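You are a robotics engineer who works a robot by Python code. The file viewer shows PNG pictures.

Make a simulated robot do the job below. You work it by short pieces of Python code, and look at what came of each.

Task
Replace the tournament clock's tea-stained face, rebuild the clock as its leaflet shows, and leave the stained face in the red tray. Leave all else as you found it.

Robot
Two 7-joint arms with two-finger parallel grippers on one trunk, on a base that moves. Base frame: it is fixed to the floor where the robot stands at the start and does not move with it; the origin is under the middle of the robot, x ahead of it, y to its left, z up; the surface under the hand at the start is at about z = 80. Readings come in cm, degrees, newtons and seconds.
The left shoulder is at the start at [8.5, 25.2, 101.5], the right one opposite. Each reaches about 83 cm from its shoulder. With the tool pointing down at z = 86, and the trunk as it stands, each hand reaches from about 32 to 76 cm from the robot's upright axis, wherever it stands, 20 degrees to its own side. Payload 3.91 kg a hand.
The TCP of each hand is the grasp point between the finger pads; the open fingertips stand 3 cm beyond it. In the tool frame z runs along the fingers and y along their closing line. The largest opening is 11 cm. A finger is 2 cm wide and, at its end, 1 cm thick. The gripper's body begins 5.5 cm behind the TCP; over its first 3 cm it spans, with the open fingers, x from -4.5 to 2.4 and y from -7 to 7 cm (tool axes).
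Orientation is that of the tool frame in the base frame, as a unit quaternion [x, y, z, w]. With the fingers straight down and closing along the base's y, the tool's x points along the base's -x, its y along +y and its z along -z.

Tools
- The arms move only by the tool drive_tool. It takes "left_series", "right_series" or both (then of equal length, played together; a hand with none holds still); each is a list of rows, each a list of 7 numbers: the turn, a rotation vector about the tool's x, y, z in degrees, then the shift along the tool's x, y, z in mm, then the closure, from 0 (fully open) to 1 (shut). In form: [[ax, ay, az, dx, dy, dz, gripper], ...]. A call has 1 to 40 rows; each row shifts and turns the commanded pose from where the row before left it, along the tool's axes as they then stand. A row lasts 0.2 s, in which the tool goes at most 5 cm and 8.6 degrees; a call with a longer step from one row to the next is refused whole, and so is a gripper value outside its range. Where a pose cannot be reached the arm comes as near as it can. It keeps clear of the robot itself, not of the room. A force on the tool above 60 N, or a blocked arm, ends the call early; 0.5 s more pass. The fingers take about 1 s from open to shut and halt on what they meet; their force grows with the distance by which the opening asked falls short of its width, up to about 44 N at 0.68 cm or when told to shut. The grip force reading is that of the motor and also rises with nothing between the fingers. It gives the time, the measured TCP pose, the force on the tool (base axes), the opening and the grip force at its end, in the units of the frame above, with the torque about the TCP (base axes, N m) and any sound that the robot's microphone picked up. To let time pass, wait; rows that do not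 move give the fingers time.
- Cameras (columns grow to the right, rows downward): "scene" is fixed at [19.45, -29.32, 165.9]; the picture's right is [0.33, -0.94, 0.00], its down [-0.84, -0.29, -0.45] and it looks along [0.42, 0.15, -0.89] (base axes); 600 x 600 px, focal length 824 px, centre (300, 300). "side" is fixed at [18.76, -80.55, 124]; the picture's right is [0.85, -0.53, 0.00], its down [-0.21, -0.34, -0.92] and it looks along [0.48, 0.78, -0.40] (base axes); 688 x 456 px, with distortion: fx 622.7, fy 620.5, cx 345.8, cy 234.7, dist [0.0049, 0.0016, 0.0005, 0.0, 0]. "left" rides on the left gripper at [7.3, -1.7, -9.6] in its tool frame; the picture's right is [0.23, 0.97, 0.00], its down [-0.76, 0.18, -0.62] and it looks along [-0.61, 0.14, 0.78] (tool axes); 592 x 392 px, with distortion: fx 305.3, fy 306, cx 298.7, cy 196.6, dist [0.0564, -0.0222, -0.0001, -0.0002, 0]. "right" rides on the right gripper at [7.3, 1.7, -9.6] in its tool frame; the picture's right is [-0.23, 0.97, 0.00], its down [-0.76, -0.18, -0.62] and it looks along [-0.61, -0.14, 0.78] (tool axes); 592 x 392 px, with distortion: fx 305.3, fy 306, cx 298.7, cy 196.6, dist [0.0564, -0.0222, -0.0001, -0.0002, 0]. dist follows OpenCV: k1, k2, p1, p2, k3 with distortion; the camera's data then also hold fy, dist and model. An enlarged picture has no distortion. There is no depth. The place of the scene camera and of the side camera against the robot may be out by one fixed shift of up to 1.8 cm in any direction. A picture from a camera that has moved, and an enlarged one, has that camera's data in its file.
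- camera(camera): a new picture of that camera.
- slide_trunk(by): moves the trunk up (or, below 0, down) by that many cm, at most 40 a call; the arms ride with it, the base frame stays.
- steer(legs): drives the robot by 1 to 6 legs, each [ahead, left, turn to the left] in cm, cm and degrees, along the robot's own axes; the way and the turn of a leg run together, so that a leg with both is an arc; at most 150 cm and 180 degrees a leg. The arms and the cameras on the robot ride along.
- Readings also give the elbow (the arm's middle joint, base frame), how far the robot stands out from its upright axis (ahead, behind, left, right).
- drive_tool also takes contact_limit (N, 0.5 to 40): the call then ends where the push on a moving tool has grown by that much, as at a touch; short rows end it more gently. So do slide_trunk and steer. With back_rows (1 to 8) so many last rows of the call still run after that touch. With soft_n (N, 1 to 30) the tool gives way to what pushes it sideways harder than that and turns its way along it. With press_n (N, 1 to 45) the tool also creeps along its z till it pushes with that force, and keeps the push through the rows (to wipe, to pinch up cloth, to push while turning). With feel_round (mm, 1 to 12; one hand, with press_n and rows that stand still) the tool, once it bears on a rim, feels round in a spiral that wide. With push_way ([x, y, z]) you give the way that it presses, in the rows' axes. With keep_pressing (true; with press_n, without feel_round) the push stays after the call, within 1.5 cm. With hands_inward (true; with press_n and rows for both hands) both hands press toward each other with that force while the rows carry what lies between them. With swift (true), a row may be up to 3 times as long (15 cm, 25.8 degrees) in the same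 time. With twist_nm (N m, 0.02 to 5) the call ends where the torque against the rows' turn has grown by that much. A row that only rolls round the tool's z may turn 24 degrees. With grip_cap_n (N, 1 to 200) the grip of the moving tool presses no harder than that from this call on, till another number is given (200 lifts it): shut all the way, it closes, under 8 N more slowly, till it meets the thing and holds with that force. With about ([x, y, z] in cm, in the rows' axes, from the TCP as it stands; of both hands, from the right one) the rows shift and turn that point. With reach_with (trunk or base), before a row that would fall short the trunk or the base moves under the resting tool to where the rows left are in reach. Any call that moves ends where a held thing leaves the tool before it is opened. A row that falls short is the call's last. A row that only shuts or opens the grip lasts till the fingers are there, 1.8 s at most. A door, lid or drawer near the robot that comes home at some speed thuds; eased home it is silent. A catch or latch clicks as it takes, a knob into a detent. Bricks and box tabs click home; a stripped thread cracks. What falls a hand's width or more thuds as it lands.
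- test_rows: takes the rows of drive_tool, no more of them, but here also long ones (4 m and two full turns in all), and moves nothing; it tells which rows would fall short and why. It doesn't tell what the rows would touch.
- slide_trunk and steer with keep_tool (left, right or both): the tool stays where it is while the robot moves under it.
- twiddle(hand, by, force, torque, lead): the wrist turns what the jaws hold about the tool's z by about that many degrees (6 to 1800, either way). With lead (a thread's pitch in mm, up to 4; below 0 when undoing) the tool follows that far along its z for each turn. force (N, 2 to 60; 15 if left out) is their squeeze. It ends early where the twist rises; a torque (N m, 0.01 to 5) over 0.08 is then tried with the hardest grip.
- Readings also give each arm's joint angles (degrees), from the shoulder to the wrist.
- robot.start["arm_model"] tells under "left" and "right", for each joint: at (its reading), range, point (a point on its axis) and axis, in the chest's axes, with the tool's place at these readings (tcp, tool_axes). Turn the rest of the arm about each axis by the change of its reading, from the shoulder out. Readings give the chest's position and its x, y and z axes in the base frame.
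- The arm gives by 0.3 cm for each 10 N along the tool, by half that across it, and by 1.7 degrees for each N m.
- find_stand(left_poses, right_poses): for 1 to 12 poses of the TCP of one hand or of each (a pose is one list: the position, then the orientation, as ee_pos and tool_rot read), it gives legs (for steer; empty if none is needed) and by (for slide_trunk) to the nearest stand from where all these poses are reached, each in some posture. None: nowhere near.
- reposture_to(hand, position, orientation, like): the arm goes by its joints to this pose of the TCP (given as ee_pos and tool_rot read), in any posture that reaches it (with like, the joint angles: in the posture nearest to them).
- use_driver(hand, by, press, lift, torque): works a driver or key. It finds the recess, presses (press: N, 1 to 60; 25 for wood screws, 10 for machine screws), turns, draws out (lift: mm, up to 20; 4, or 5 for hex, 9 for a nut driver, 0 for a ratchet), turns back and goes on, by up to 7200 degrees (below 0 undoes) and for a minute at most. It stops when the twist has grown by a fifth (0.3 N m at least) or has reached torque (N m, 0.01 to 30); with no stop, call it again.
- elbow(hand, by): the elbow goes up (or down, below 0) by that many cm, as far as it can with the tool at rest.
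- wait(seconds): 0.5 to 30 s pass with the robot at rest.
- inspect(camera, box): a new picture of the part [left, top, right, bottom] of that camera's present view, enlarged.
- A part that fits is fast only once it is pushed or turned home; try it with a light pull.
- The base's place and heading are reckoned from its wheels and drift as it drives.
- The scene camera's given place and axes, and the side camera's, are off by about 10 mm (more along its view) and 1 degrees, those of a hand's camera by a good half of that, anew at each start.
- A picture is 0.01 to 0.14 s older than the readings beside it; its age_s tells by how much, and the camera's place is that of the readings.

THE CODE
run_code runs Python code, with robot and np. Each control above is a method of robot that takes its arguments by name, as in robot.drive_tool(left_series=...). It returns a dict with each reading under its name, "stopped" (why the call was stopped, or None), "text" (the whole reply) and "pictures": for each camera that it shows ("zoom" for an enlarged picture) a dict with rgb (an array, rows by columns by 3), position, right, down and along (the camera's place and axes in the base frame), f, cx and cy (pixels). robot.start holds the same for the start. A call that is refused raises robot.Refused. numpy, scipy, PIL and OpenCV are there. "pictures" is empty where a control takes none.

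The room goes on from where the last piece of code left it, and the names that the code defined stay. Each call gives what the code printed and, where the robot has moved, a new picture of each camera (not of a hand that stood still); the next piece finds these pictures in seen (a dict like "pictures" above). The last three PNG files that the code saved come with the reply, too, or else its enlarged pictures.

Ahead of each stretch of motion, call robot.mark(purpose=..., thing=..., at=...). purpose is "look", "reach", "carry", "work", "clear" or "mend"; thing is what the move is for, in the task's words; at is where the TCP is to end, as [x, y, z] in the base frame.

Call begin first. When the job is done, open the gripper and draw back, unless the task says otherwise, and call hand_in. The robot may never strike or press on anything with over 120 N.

Request:
begin()

```text
The code runs in /workdir/runs/start0.
time: 0.0
left_ee_pos: [50.4, 4.11, 100.02]
left_tool_rot: [0.0, 1.0, 0.0, 0.001]
left_ft_force: [-0.7, 0.4, 1.1]
left_torque: [0.01, -0.01, 0.02]
left_gripper_width: 11.0
left_grip_force: 0.1
left_joint angles: [136.0, 15.8, -74.3, 88.6, -79.3, 108.7, -103.9]
left_elbow: [40.61, 31.55, 108.78]
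right_ee_pos: [35.89, -31.46, 106.79]
right_tool_rot: [0.0, 1.0, -0.001, 0.0]
right_ft_force: [-0.1, -0.8, -0.3]
right_torque: [0.02, -0.02, 0.05]
right_gripper_width: 11.01
right_grip_force: 0.1
right_joint angles: [28.2, 123.9, 38.2, 120.1, -46.3, 94.8, -134.2]
right_elbow: [13.12, -52.11, 121.26]
trunk travel left (down, up): [-27.5, 23.9]
robot x, y, heading: [0.06, -0.07, 0.1]
stands out: [54.8, 31.9, 38.5, 59.8]
chest position: [6.81, -0.06, 102.71]
chest axes: [[0.82, 0.0, -0.5723], [0.0, 1.0, 0.0], [0.5723, 0.0, 0.82]]
at 0 s; pictures: scene, right, left, side
```

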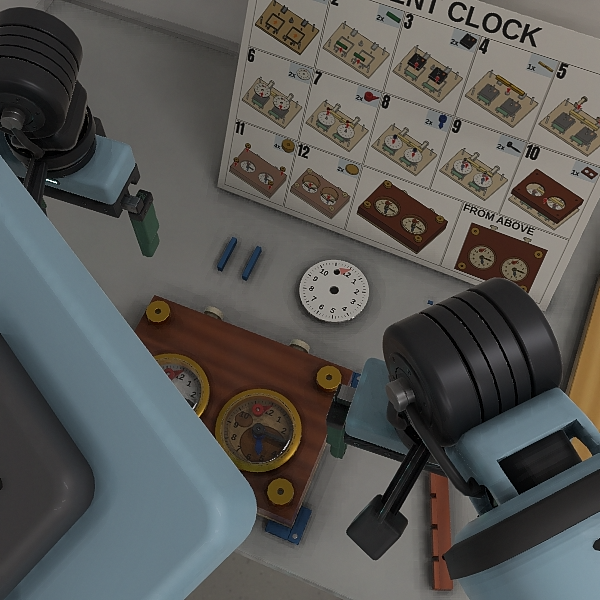

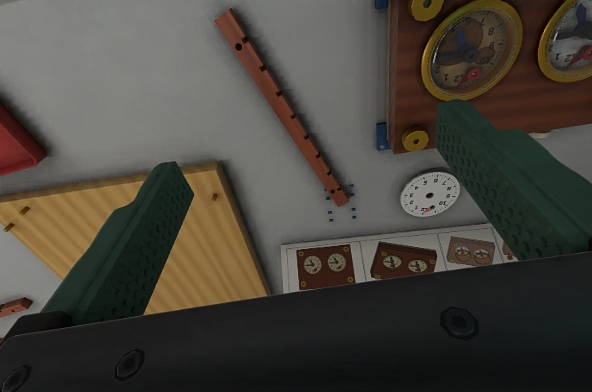

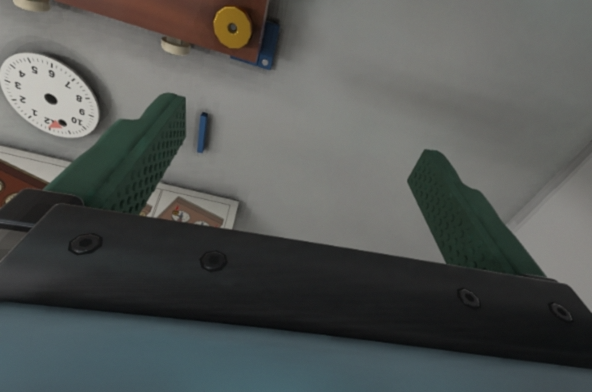

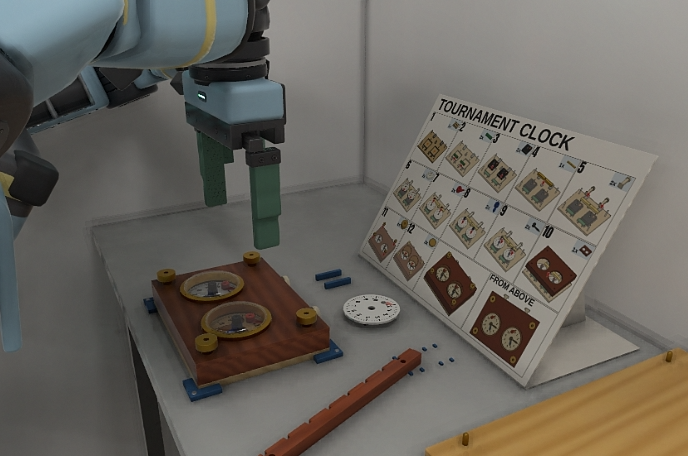

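```python
from PIL import Image
import cv2
def save(p,name): Image.fromarray(p['rgb'] if isinstance(p,dict) else p).save(name)
def zoom(cam,box,name=None):
    r=robot.inspect(camera=cam,box=box)
    p=r['pictures']['zoom']
    if name: save(p,name)
    return p
a=zoom('scene',[215,0,415,200],'a.png')
b=zoom('scene',[400,0,600,200],'b.png')
c=zoom('scene',[215,110,415,310],'c.png')
print(a['rgb'].shape,{k:v for k,v in a.items() if k!='rgb'})
print(robot.start.keys())
print(robot.start['arm_model'])
```

```text
(600, 600, 3) {'position': array([ 19.45, -29.32, 165.9 ]), 'right': array([ 0.3285, -0.9445,  0.    ]), 'down': array([-0.8442, -0.2936, -0.4485]), 'along': array([ 0.4236,  0.1473, -0.8938]), 'f': 2472.7, 'cx': 255.0, 'cy': 900.0, 'age_s': 0.076}
dict_keys(['stopped', 'text', 'time', 'left_ee_pos', 'left_tool_rot', 'left_ft_force', 'left_torque', 'left_gripper_width', 'left_grip_force', 'left_joint angles', 'left_elbow', 'right_ee_pos', 'right_tool_rot', 'right_ft_force', 'right_torque', 'right_gripper_width', 'right_grip_force', 'right_joint angles', 'right_elbow', 'trunk travel left (down, up)', 'robot x, y, heading', 'stands out', 'chest position', 'chest axes', 'pictures', 'arm_model'])
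{'left': {'at': [136.03, 15.8, -74.31, 88.63, -79.28, 108.67, -103.91], 'range': [[-66.0, 170.0], [-23.0, 147.0], [-147.0, 147.0], [2.0, 144.0], [-164.0, 164.0], [-115.0, 115.0], [-172.0, 172.0]], 'point': [[2.0, 18.2, 0.0], [2.0, 25.2, 0.0], [8.67, 27.92, 6.91], [24.19, 31.48, 24.18], [26.23, 23.32, 30.09], [26.3, 4.11, 38.29], [29.46, 4.11, 33.79]], 'axis': [[0.0, -1.0, 0.0], [-0.7197, 0.0, 0.6943], [-0.668, -0.2722, -0.6925], [0.744, -0.2602, -0.6154], [-0.0034, 0.9196, -0.3928], [0.7948, 0.2408, 0.557], [-0.5738, -0.0003, 0.819]], 'slides': [False, False, False, False, False, False, False], 'tcp': [37.2, 4.12, 22.73], 'tool_axes': [[-0.819, -0.0004, -0.5738], [-0.0005, 1.0, 0.0], [0.5738, 0.0003, -0.819]]}, 'right': {'at': [28.24, 123.87, 38.19, 120.13, -46.27, 94.82, -134.16], 'range': [[-66.0, 170.0], [-23.0, 147.0], [-147.0, 147.0], [2.0, 144.0], [-164.0, 164.0], [-115.0, 115.0], [-172.0, 172.0]], 'point': [[2.0, -18.2, 0.0], [2.0, -25.2, 0.0], [-0.63, -33.49, 4.9], [-5.43, -51.8, 18.81], [-0.31, -46.41, 25.91], [10.58, -31.48, 35.65], [13.72, -31.48, 31.14]], 'axis': [[0.0, -1.0, 0.0], [-0.881, 0.0, -0.4731], [-0.2636, -0.8303, 0.491], [-0.8535, 0.438, 0.2824], [0.5211, 0.7148, 0.4663], [-0.5883, 0.6967, -0.4105], [0.5723, 0.0, -0.82]], 'slides': [False, False, False, False, False, False, False], 'tcp': [21.45, -31.47, 20.07], 'tool_axes': [[-0.82, 0.0, -0.5723], [0.0, 1.0, 0.0001], [0.5723, 0.0, -0.82]]}}
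at 0 s; pictures: a.png, b.png, c.png
```

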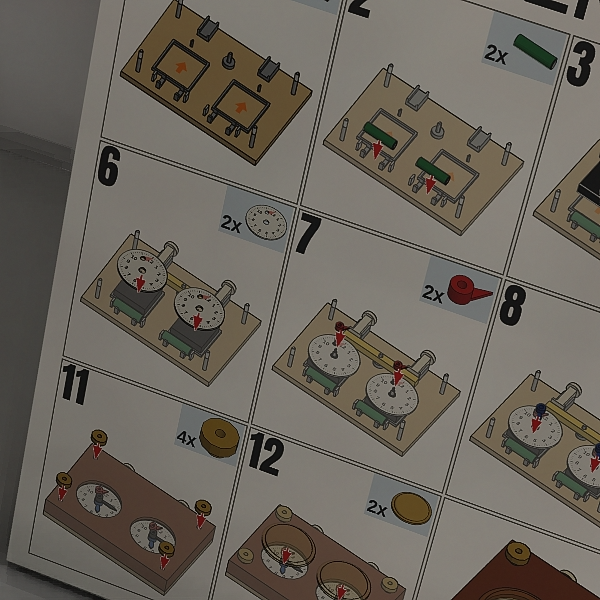

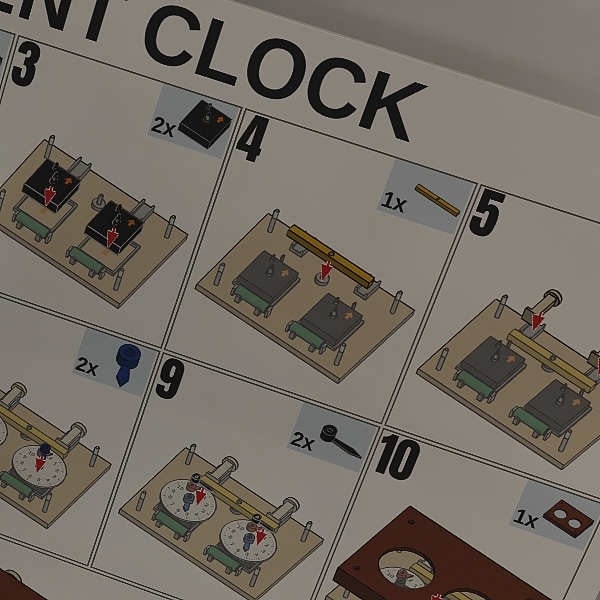

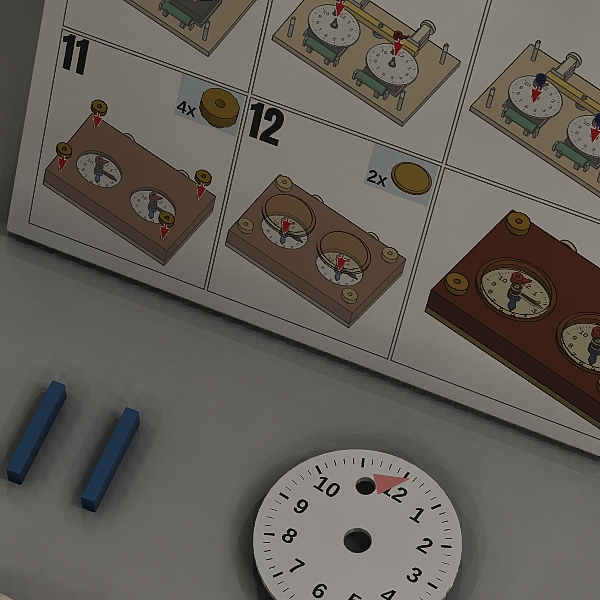

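```python
def z2(cam,box,name,size=1000,gain=1.5):
    p=zoom(cam,box)
    im=np.clip(p['rgb'].astype(float)*gain,0,255).astype(np.uint8)
    s=size/max(im.shape[:2])
    im=cv2.resize(im,None,fx=s,fy=s,interpolation=cv2.INTER_CUBIC)
    Image.fromarray(im).save(name); return p
z2('scene',[455,195,565,305],'a.png');
z2('scene',[350,160,460,270],'b.png');
z2('scene',[230,40,330,140],'c.png');
```

```text
at 0 s; pictures: a.png, b.png, c.png
```

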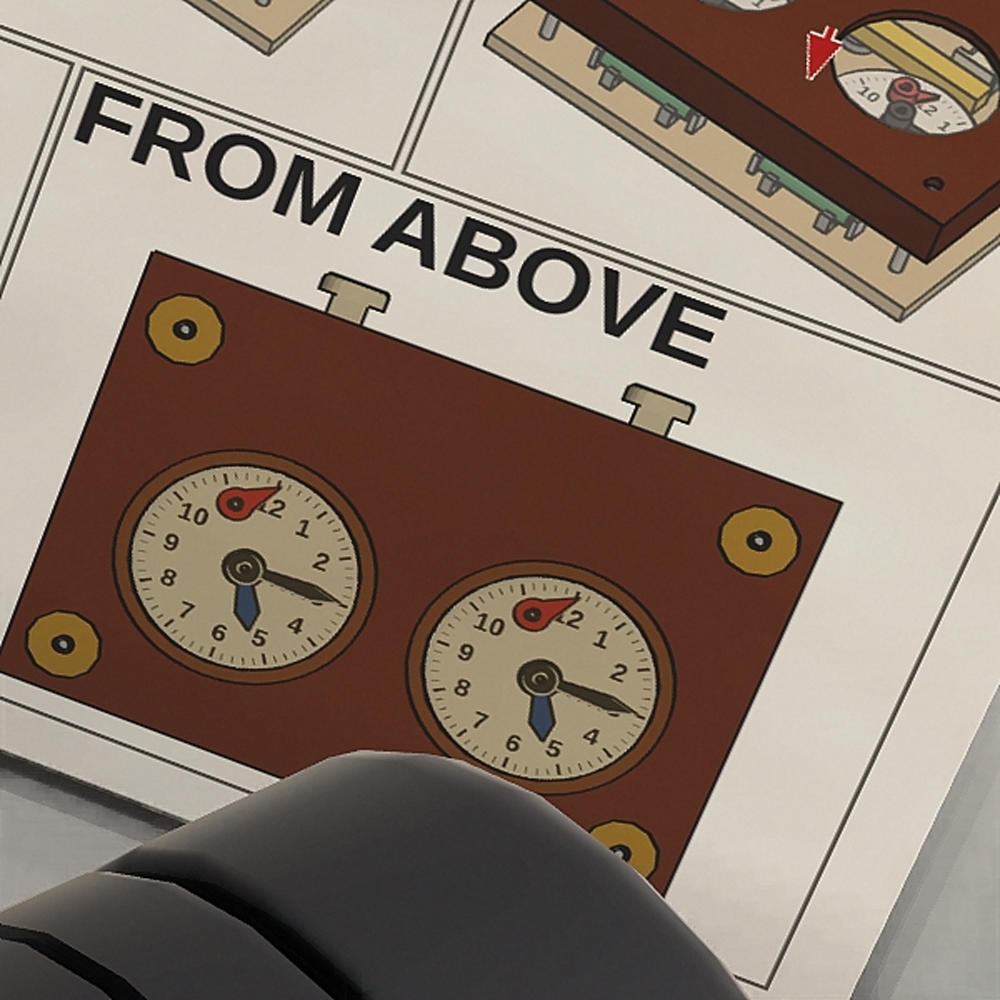

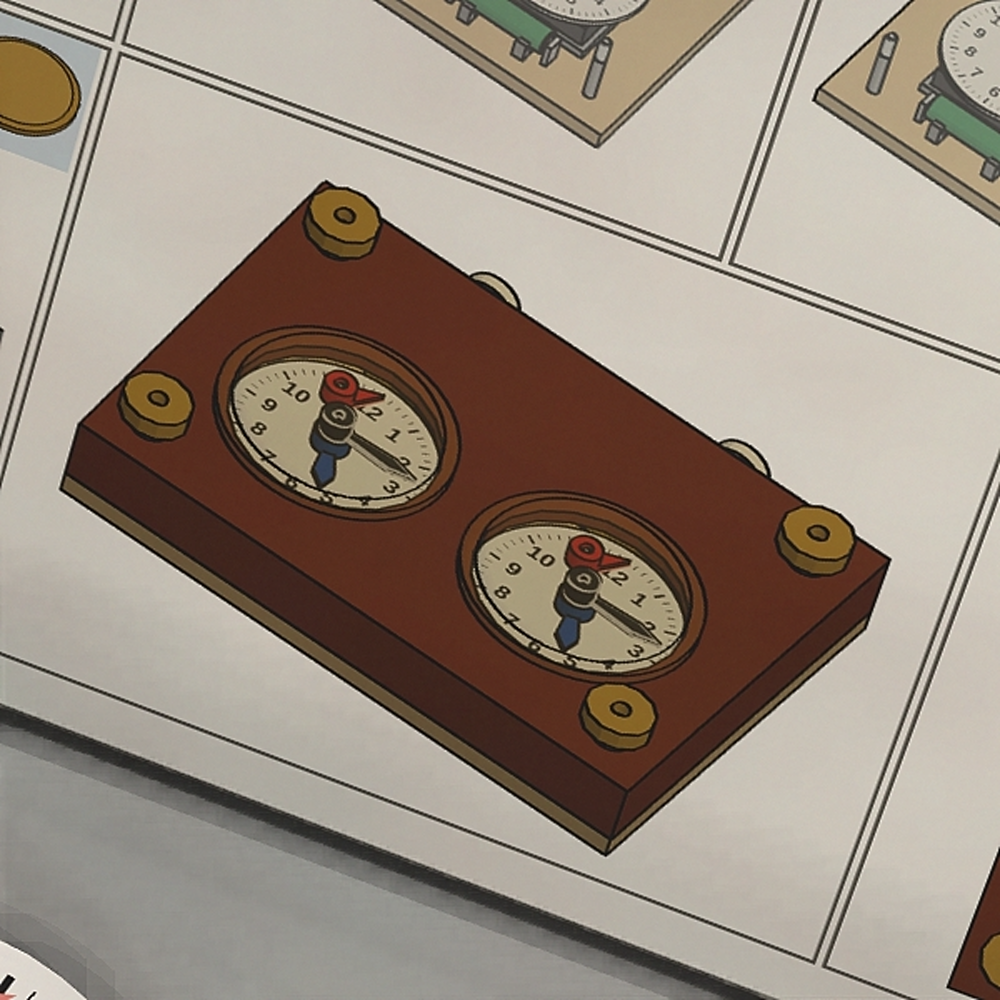

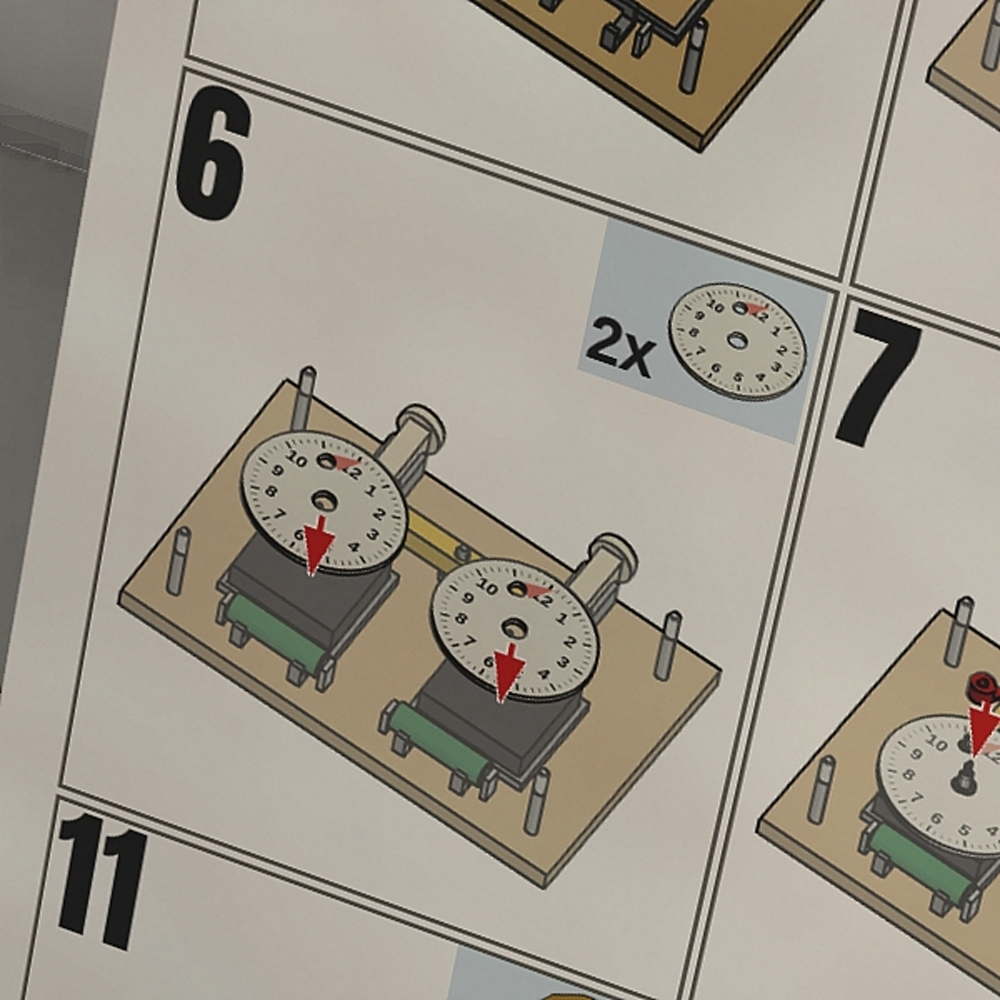

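```python
z2('scene',[295,65,395,165],'a.png');
z2('scene',[360,90,460,190],'b.png');
z2('scene',[430,110,530,210],'c.png');
```

```text
at 0 s; pictures: a.png, b.png, c.png
```

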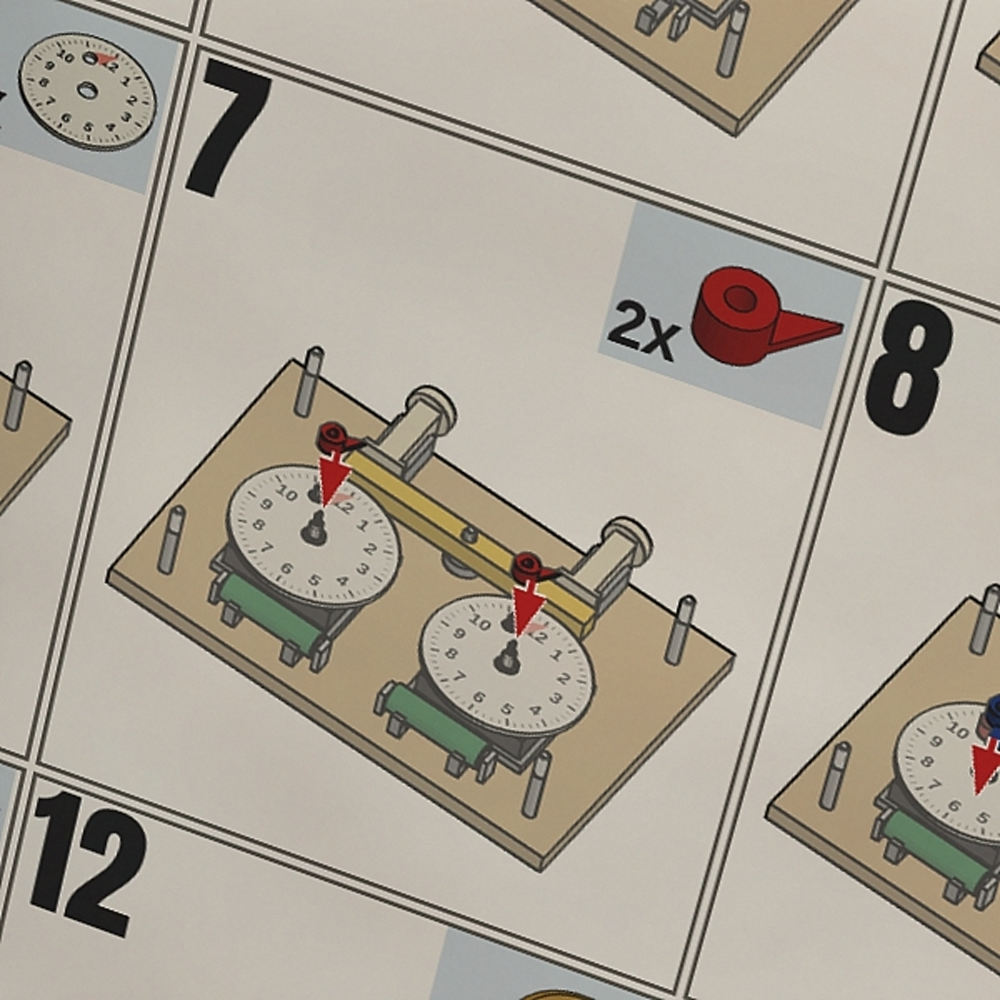

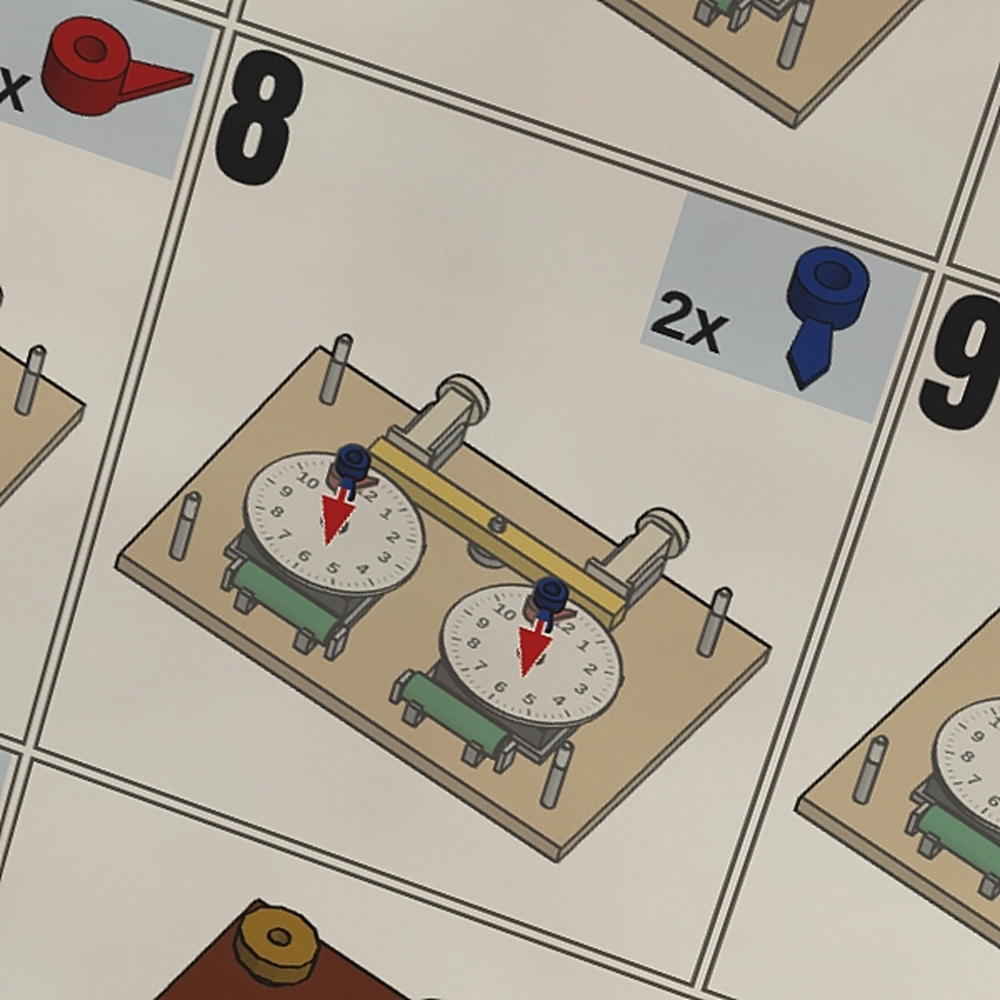

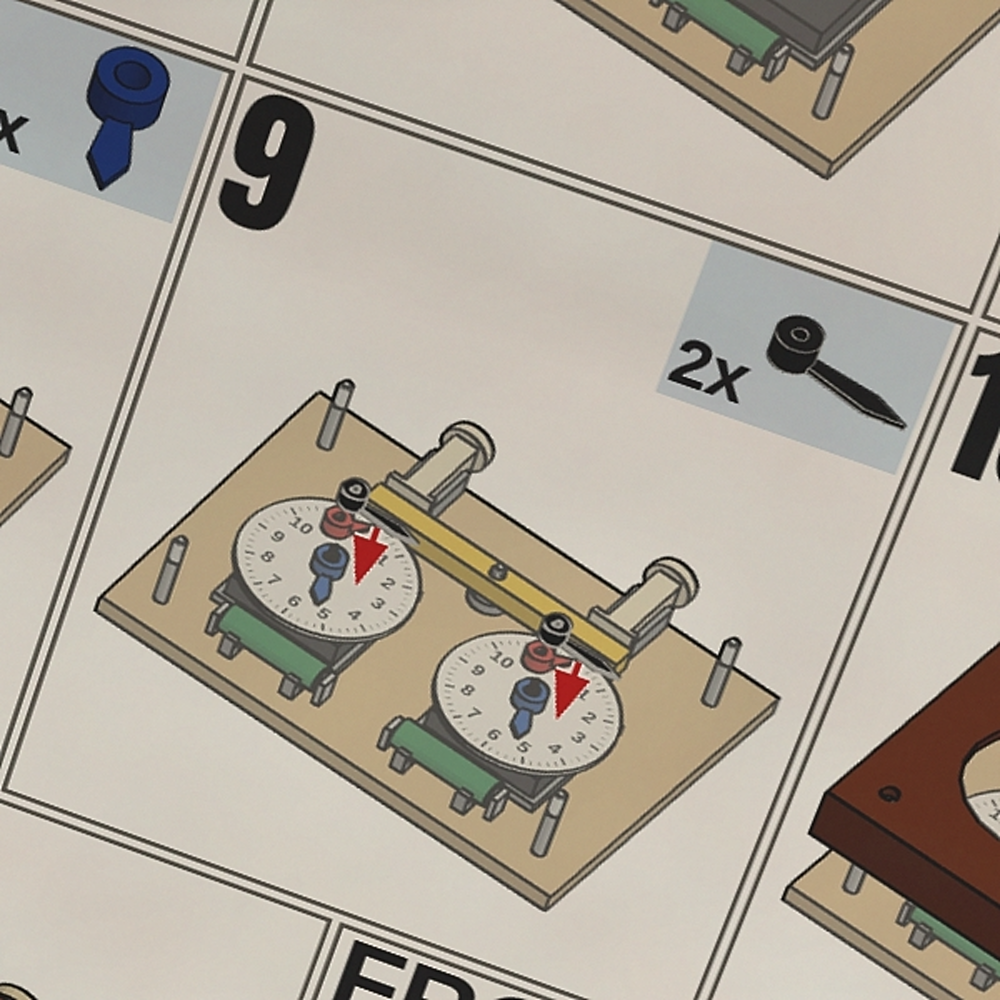

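```python
z2('scene',[120,280,380,540],'a.png');
z2('scene',[205,380,310,485],'b.png');
z2('side',[130,230,360,420],'c.png');
```

```text
at 0 s; pictures: a.png, b.png, c.png
```

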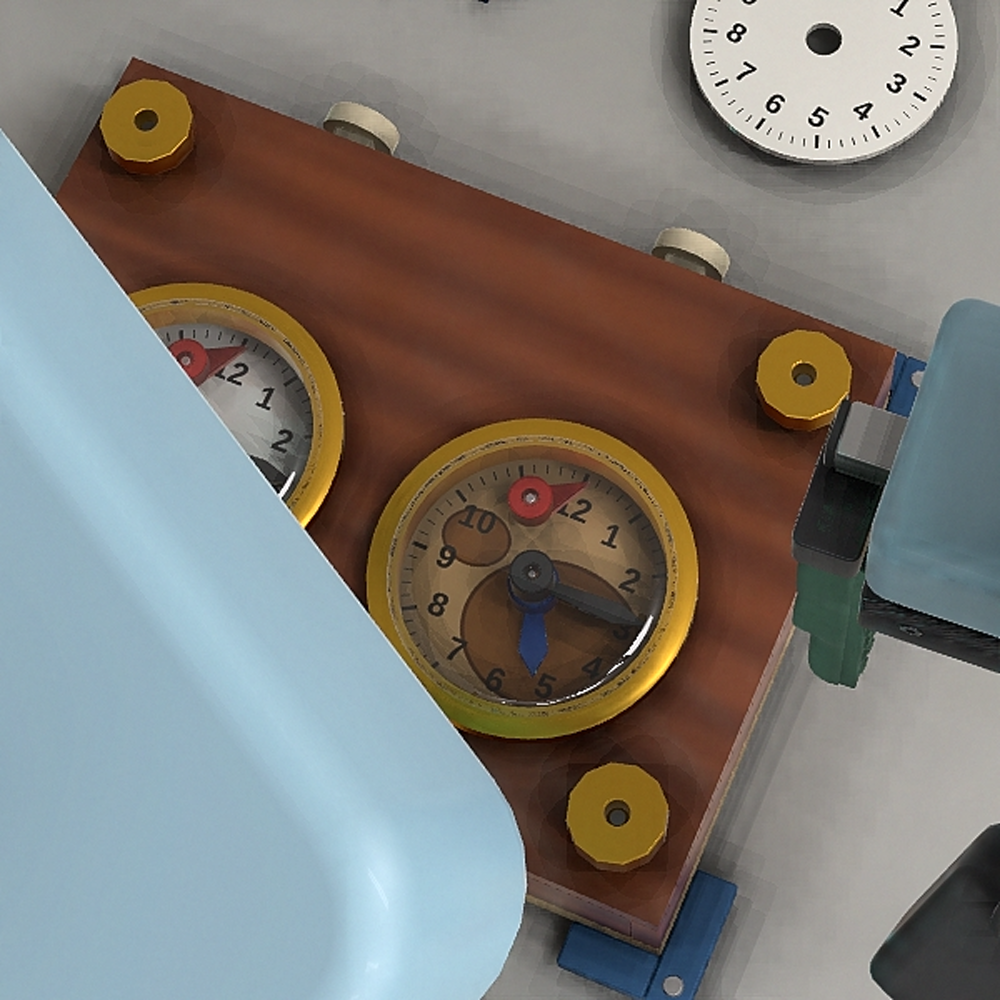

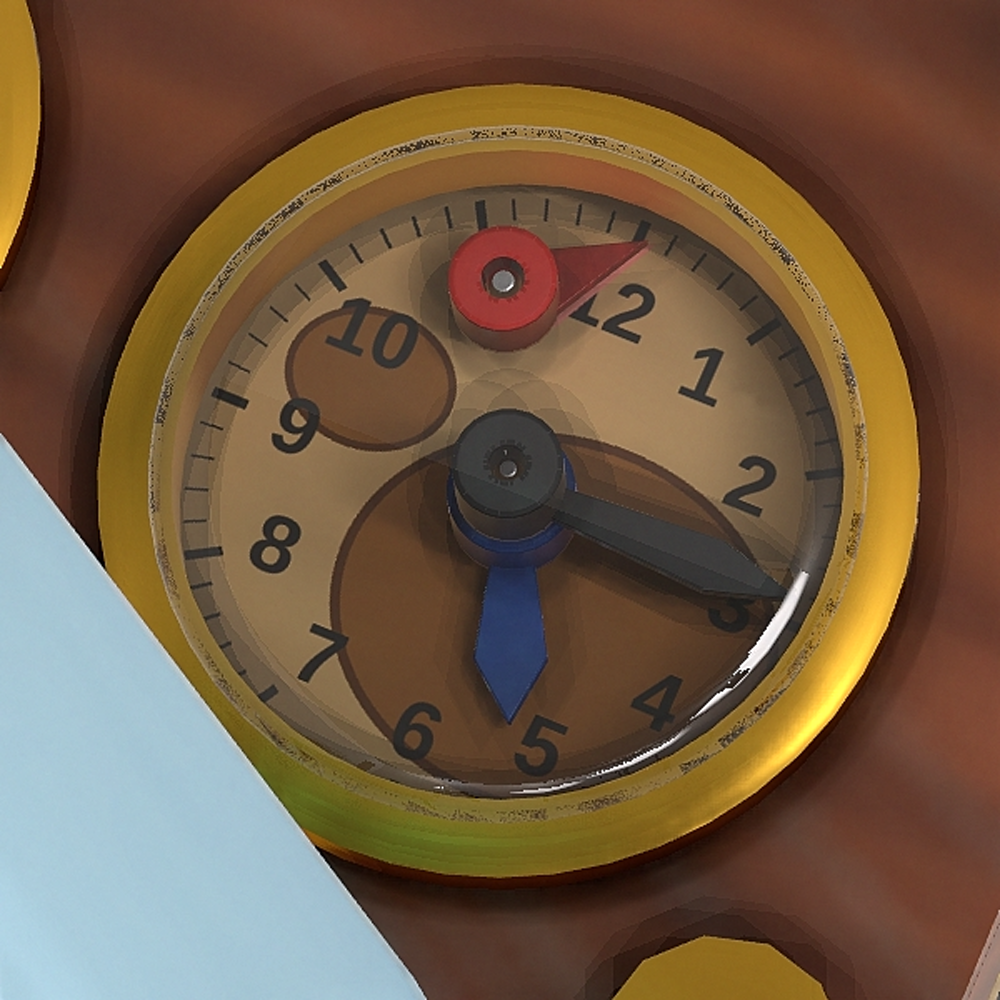

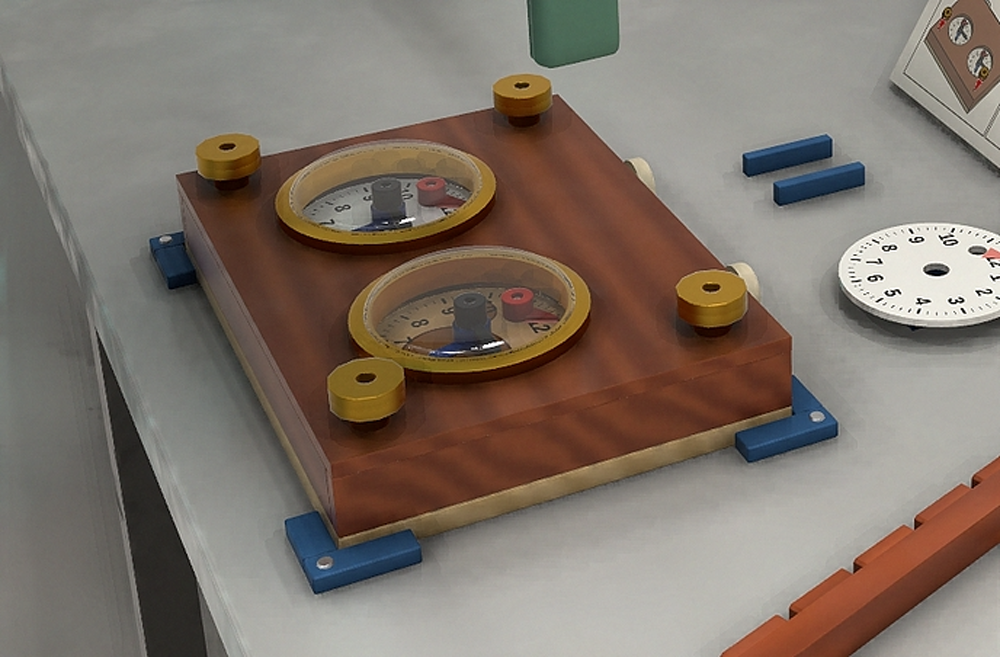

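```python
z2('scene',[500,135,600,235],'a.png');
z2('scene',[215,110,315,210],'b.png');
z2('scene',[280,130,380,230],'c.png');
```

```text
at 0 s; pictures: a.png, b.png, c.png
```

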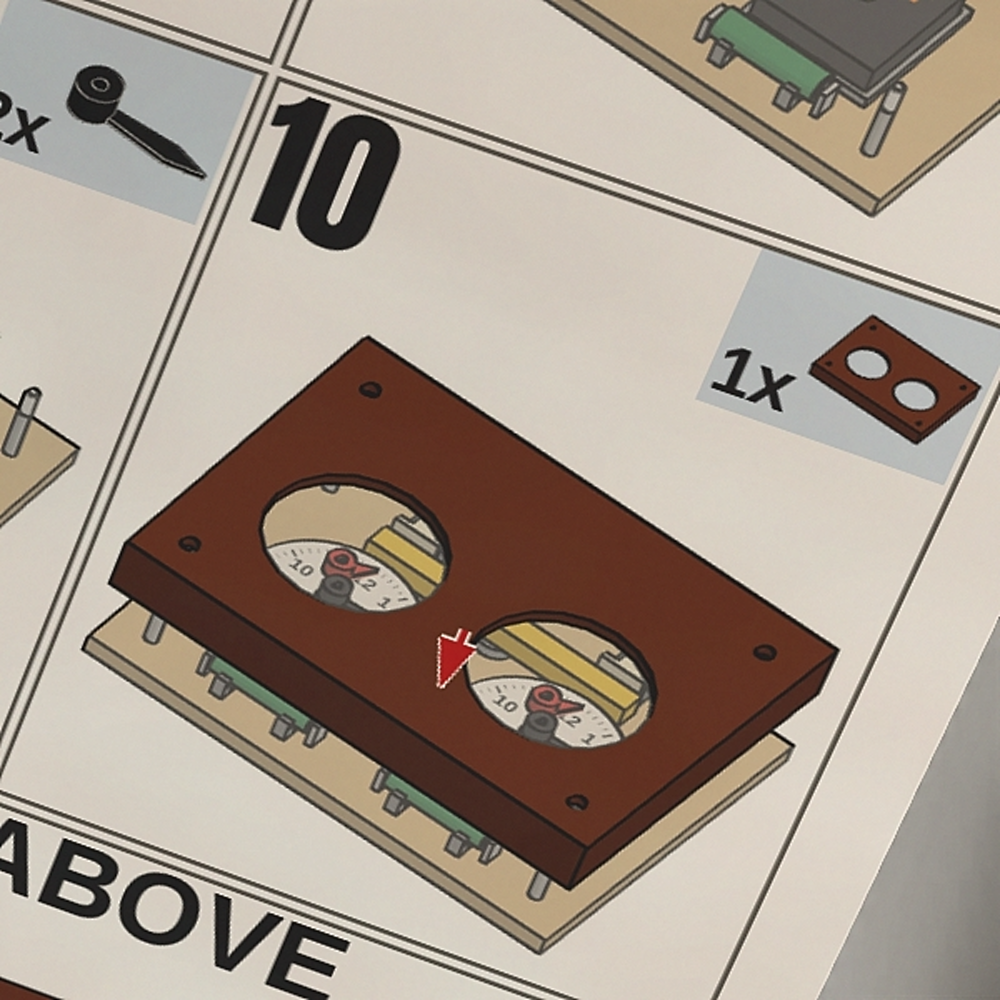

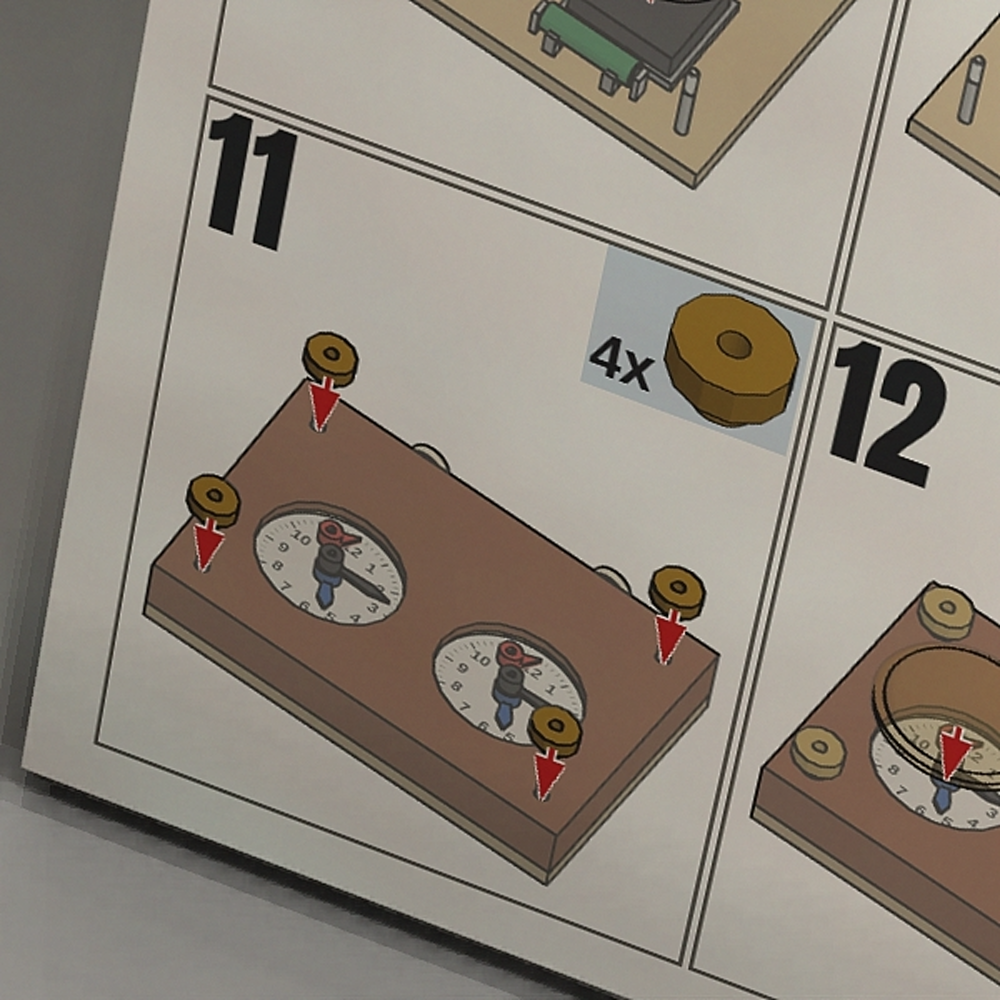

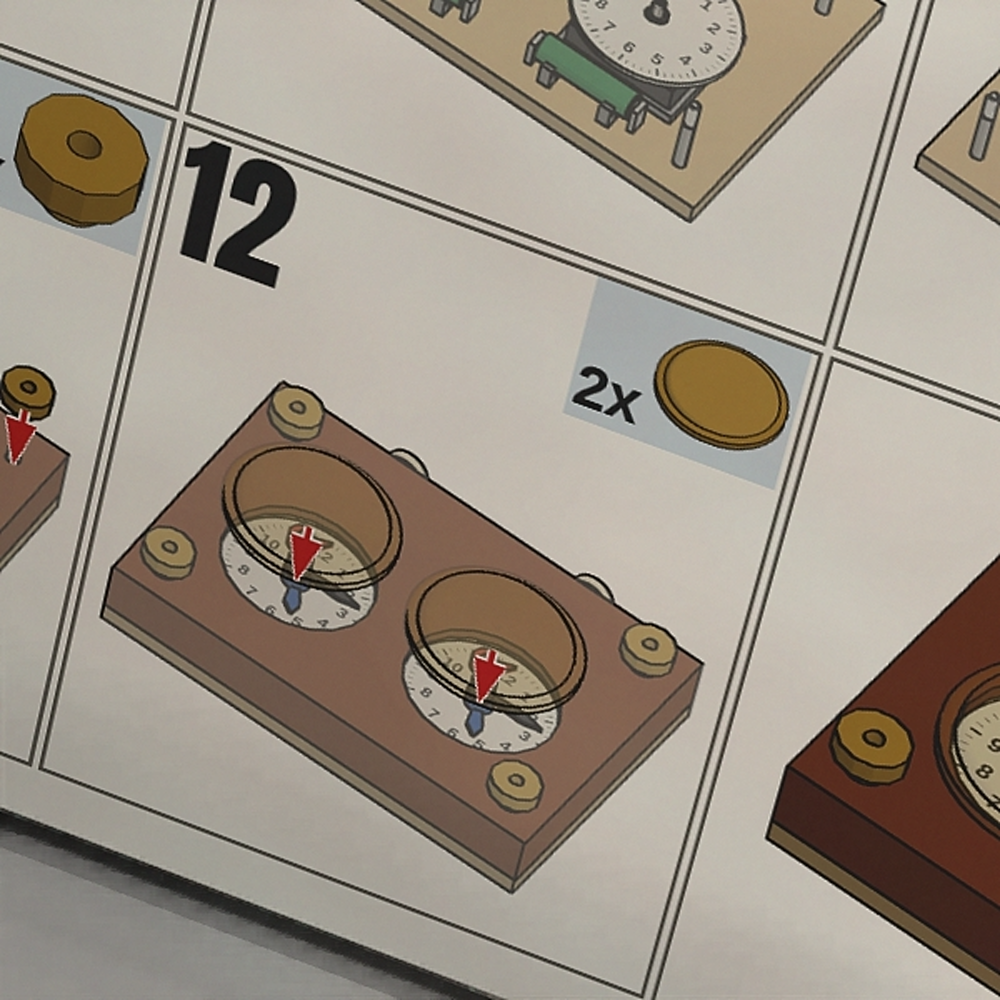

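```python
z2('scene',[240,0,340,100],'a.png');
z2('scene',[385,15,485,115],'b.png');
z2('scene',[455,35,555,135],'c.png');
```

```text
at 0 s; pictures: a.png, b.png, c.png
```

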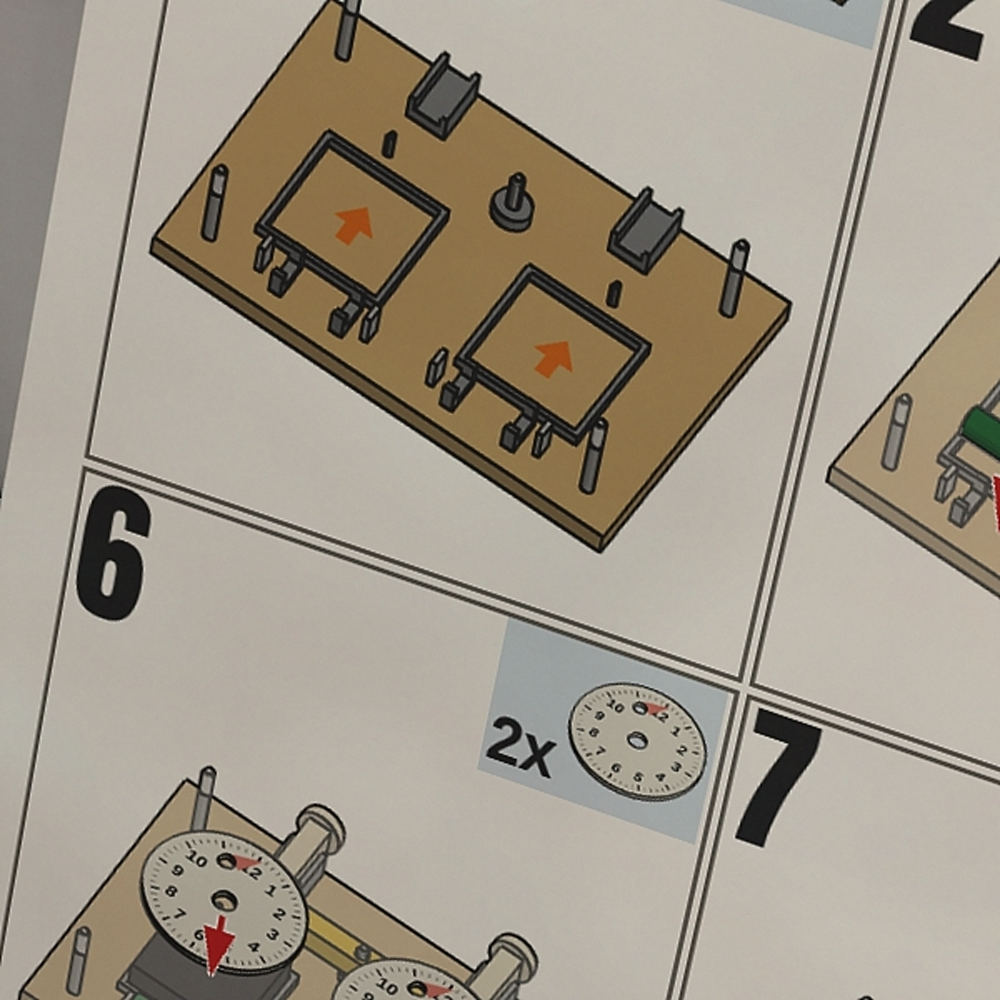

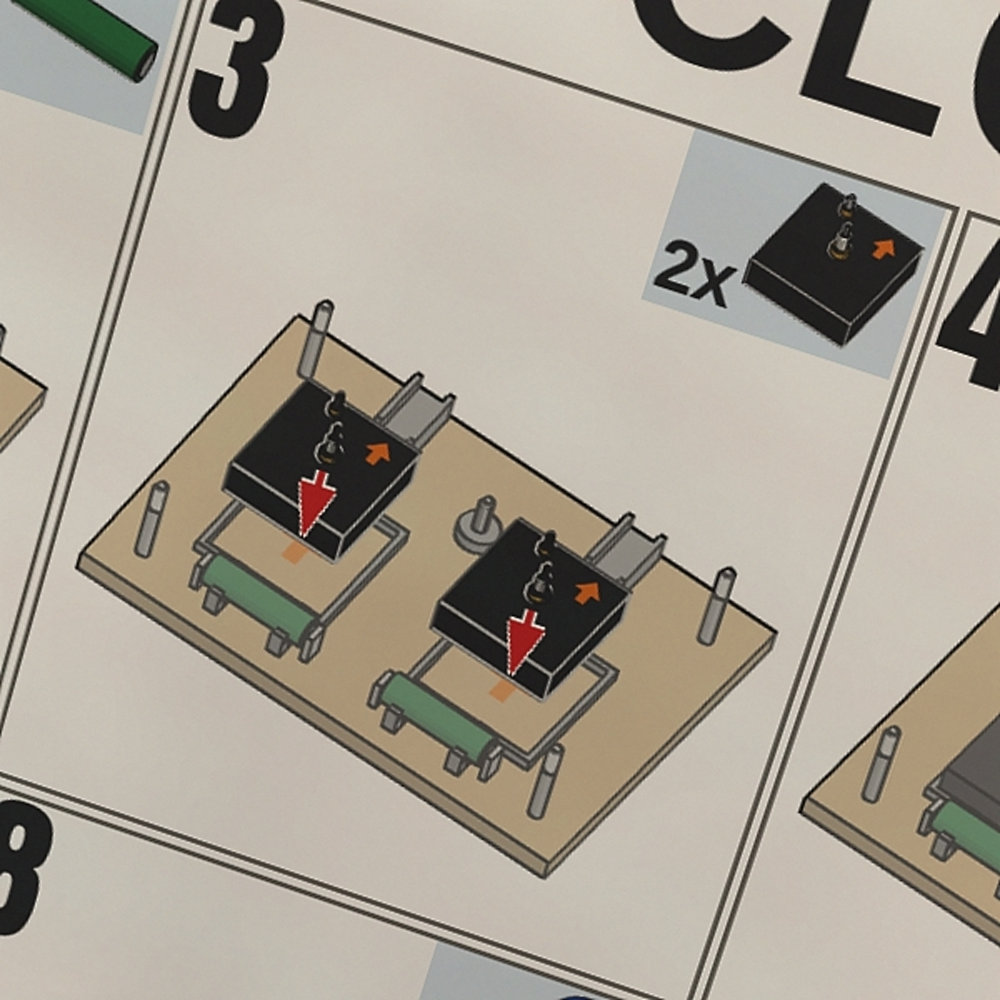

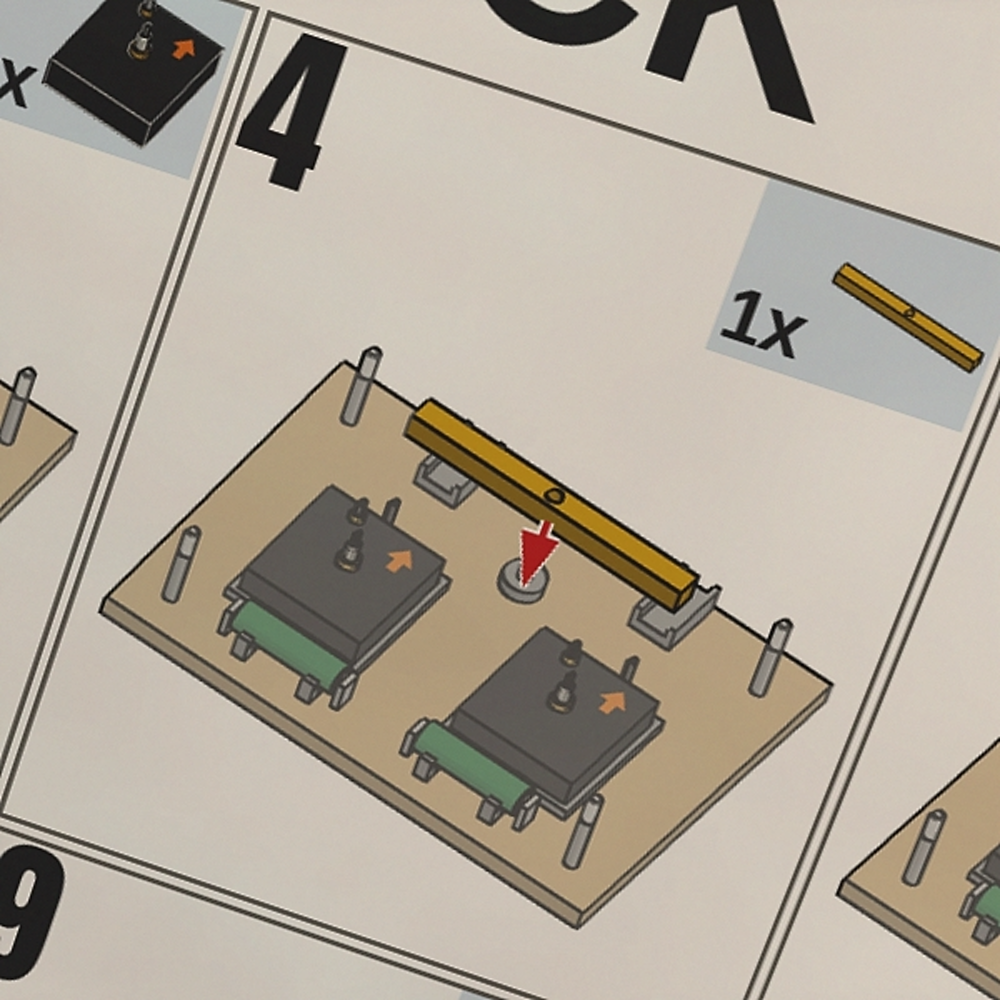

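```python
z2('side',[300,250,480,400],'a.png');
z2('right',[200,0,592,260],'b.png',size=1200);
z2('right',[0,60,300,360],'c.png');
```

```text
at 0 s; pictures: a.png, b.png, c.png
```

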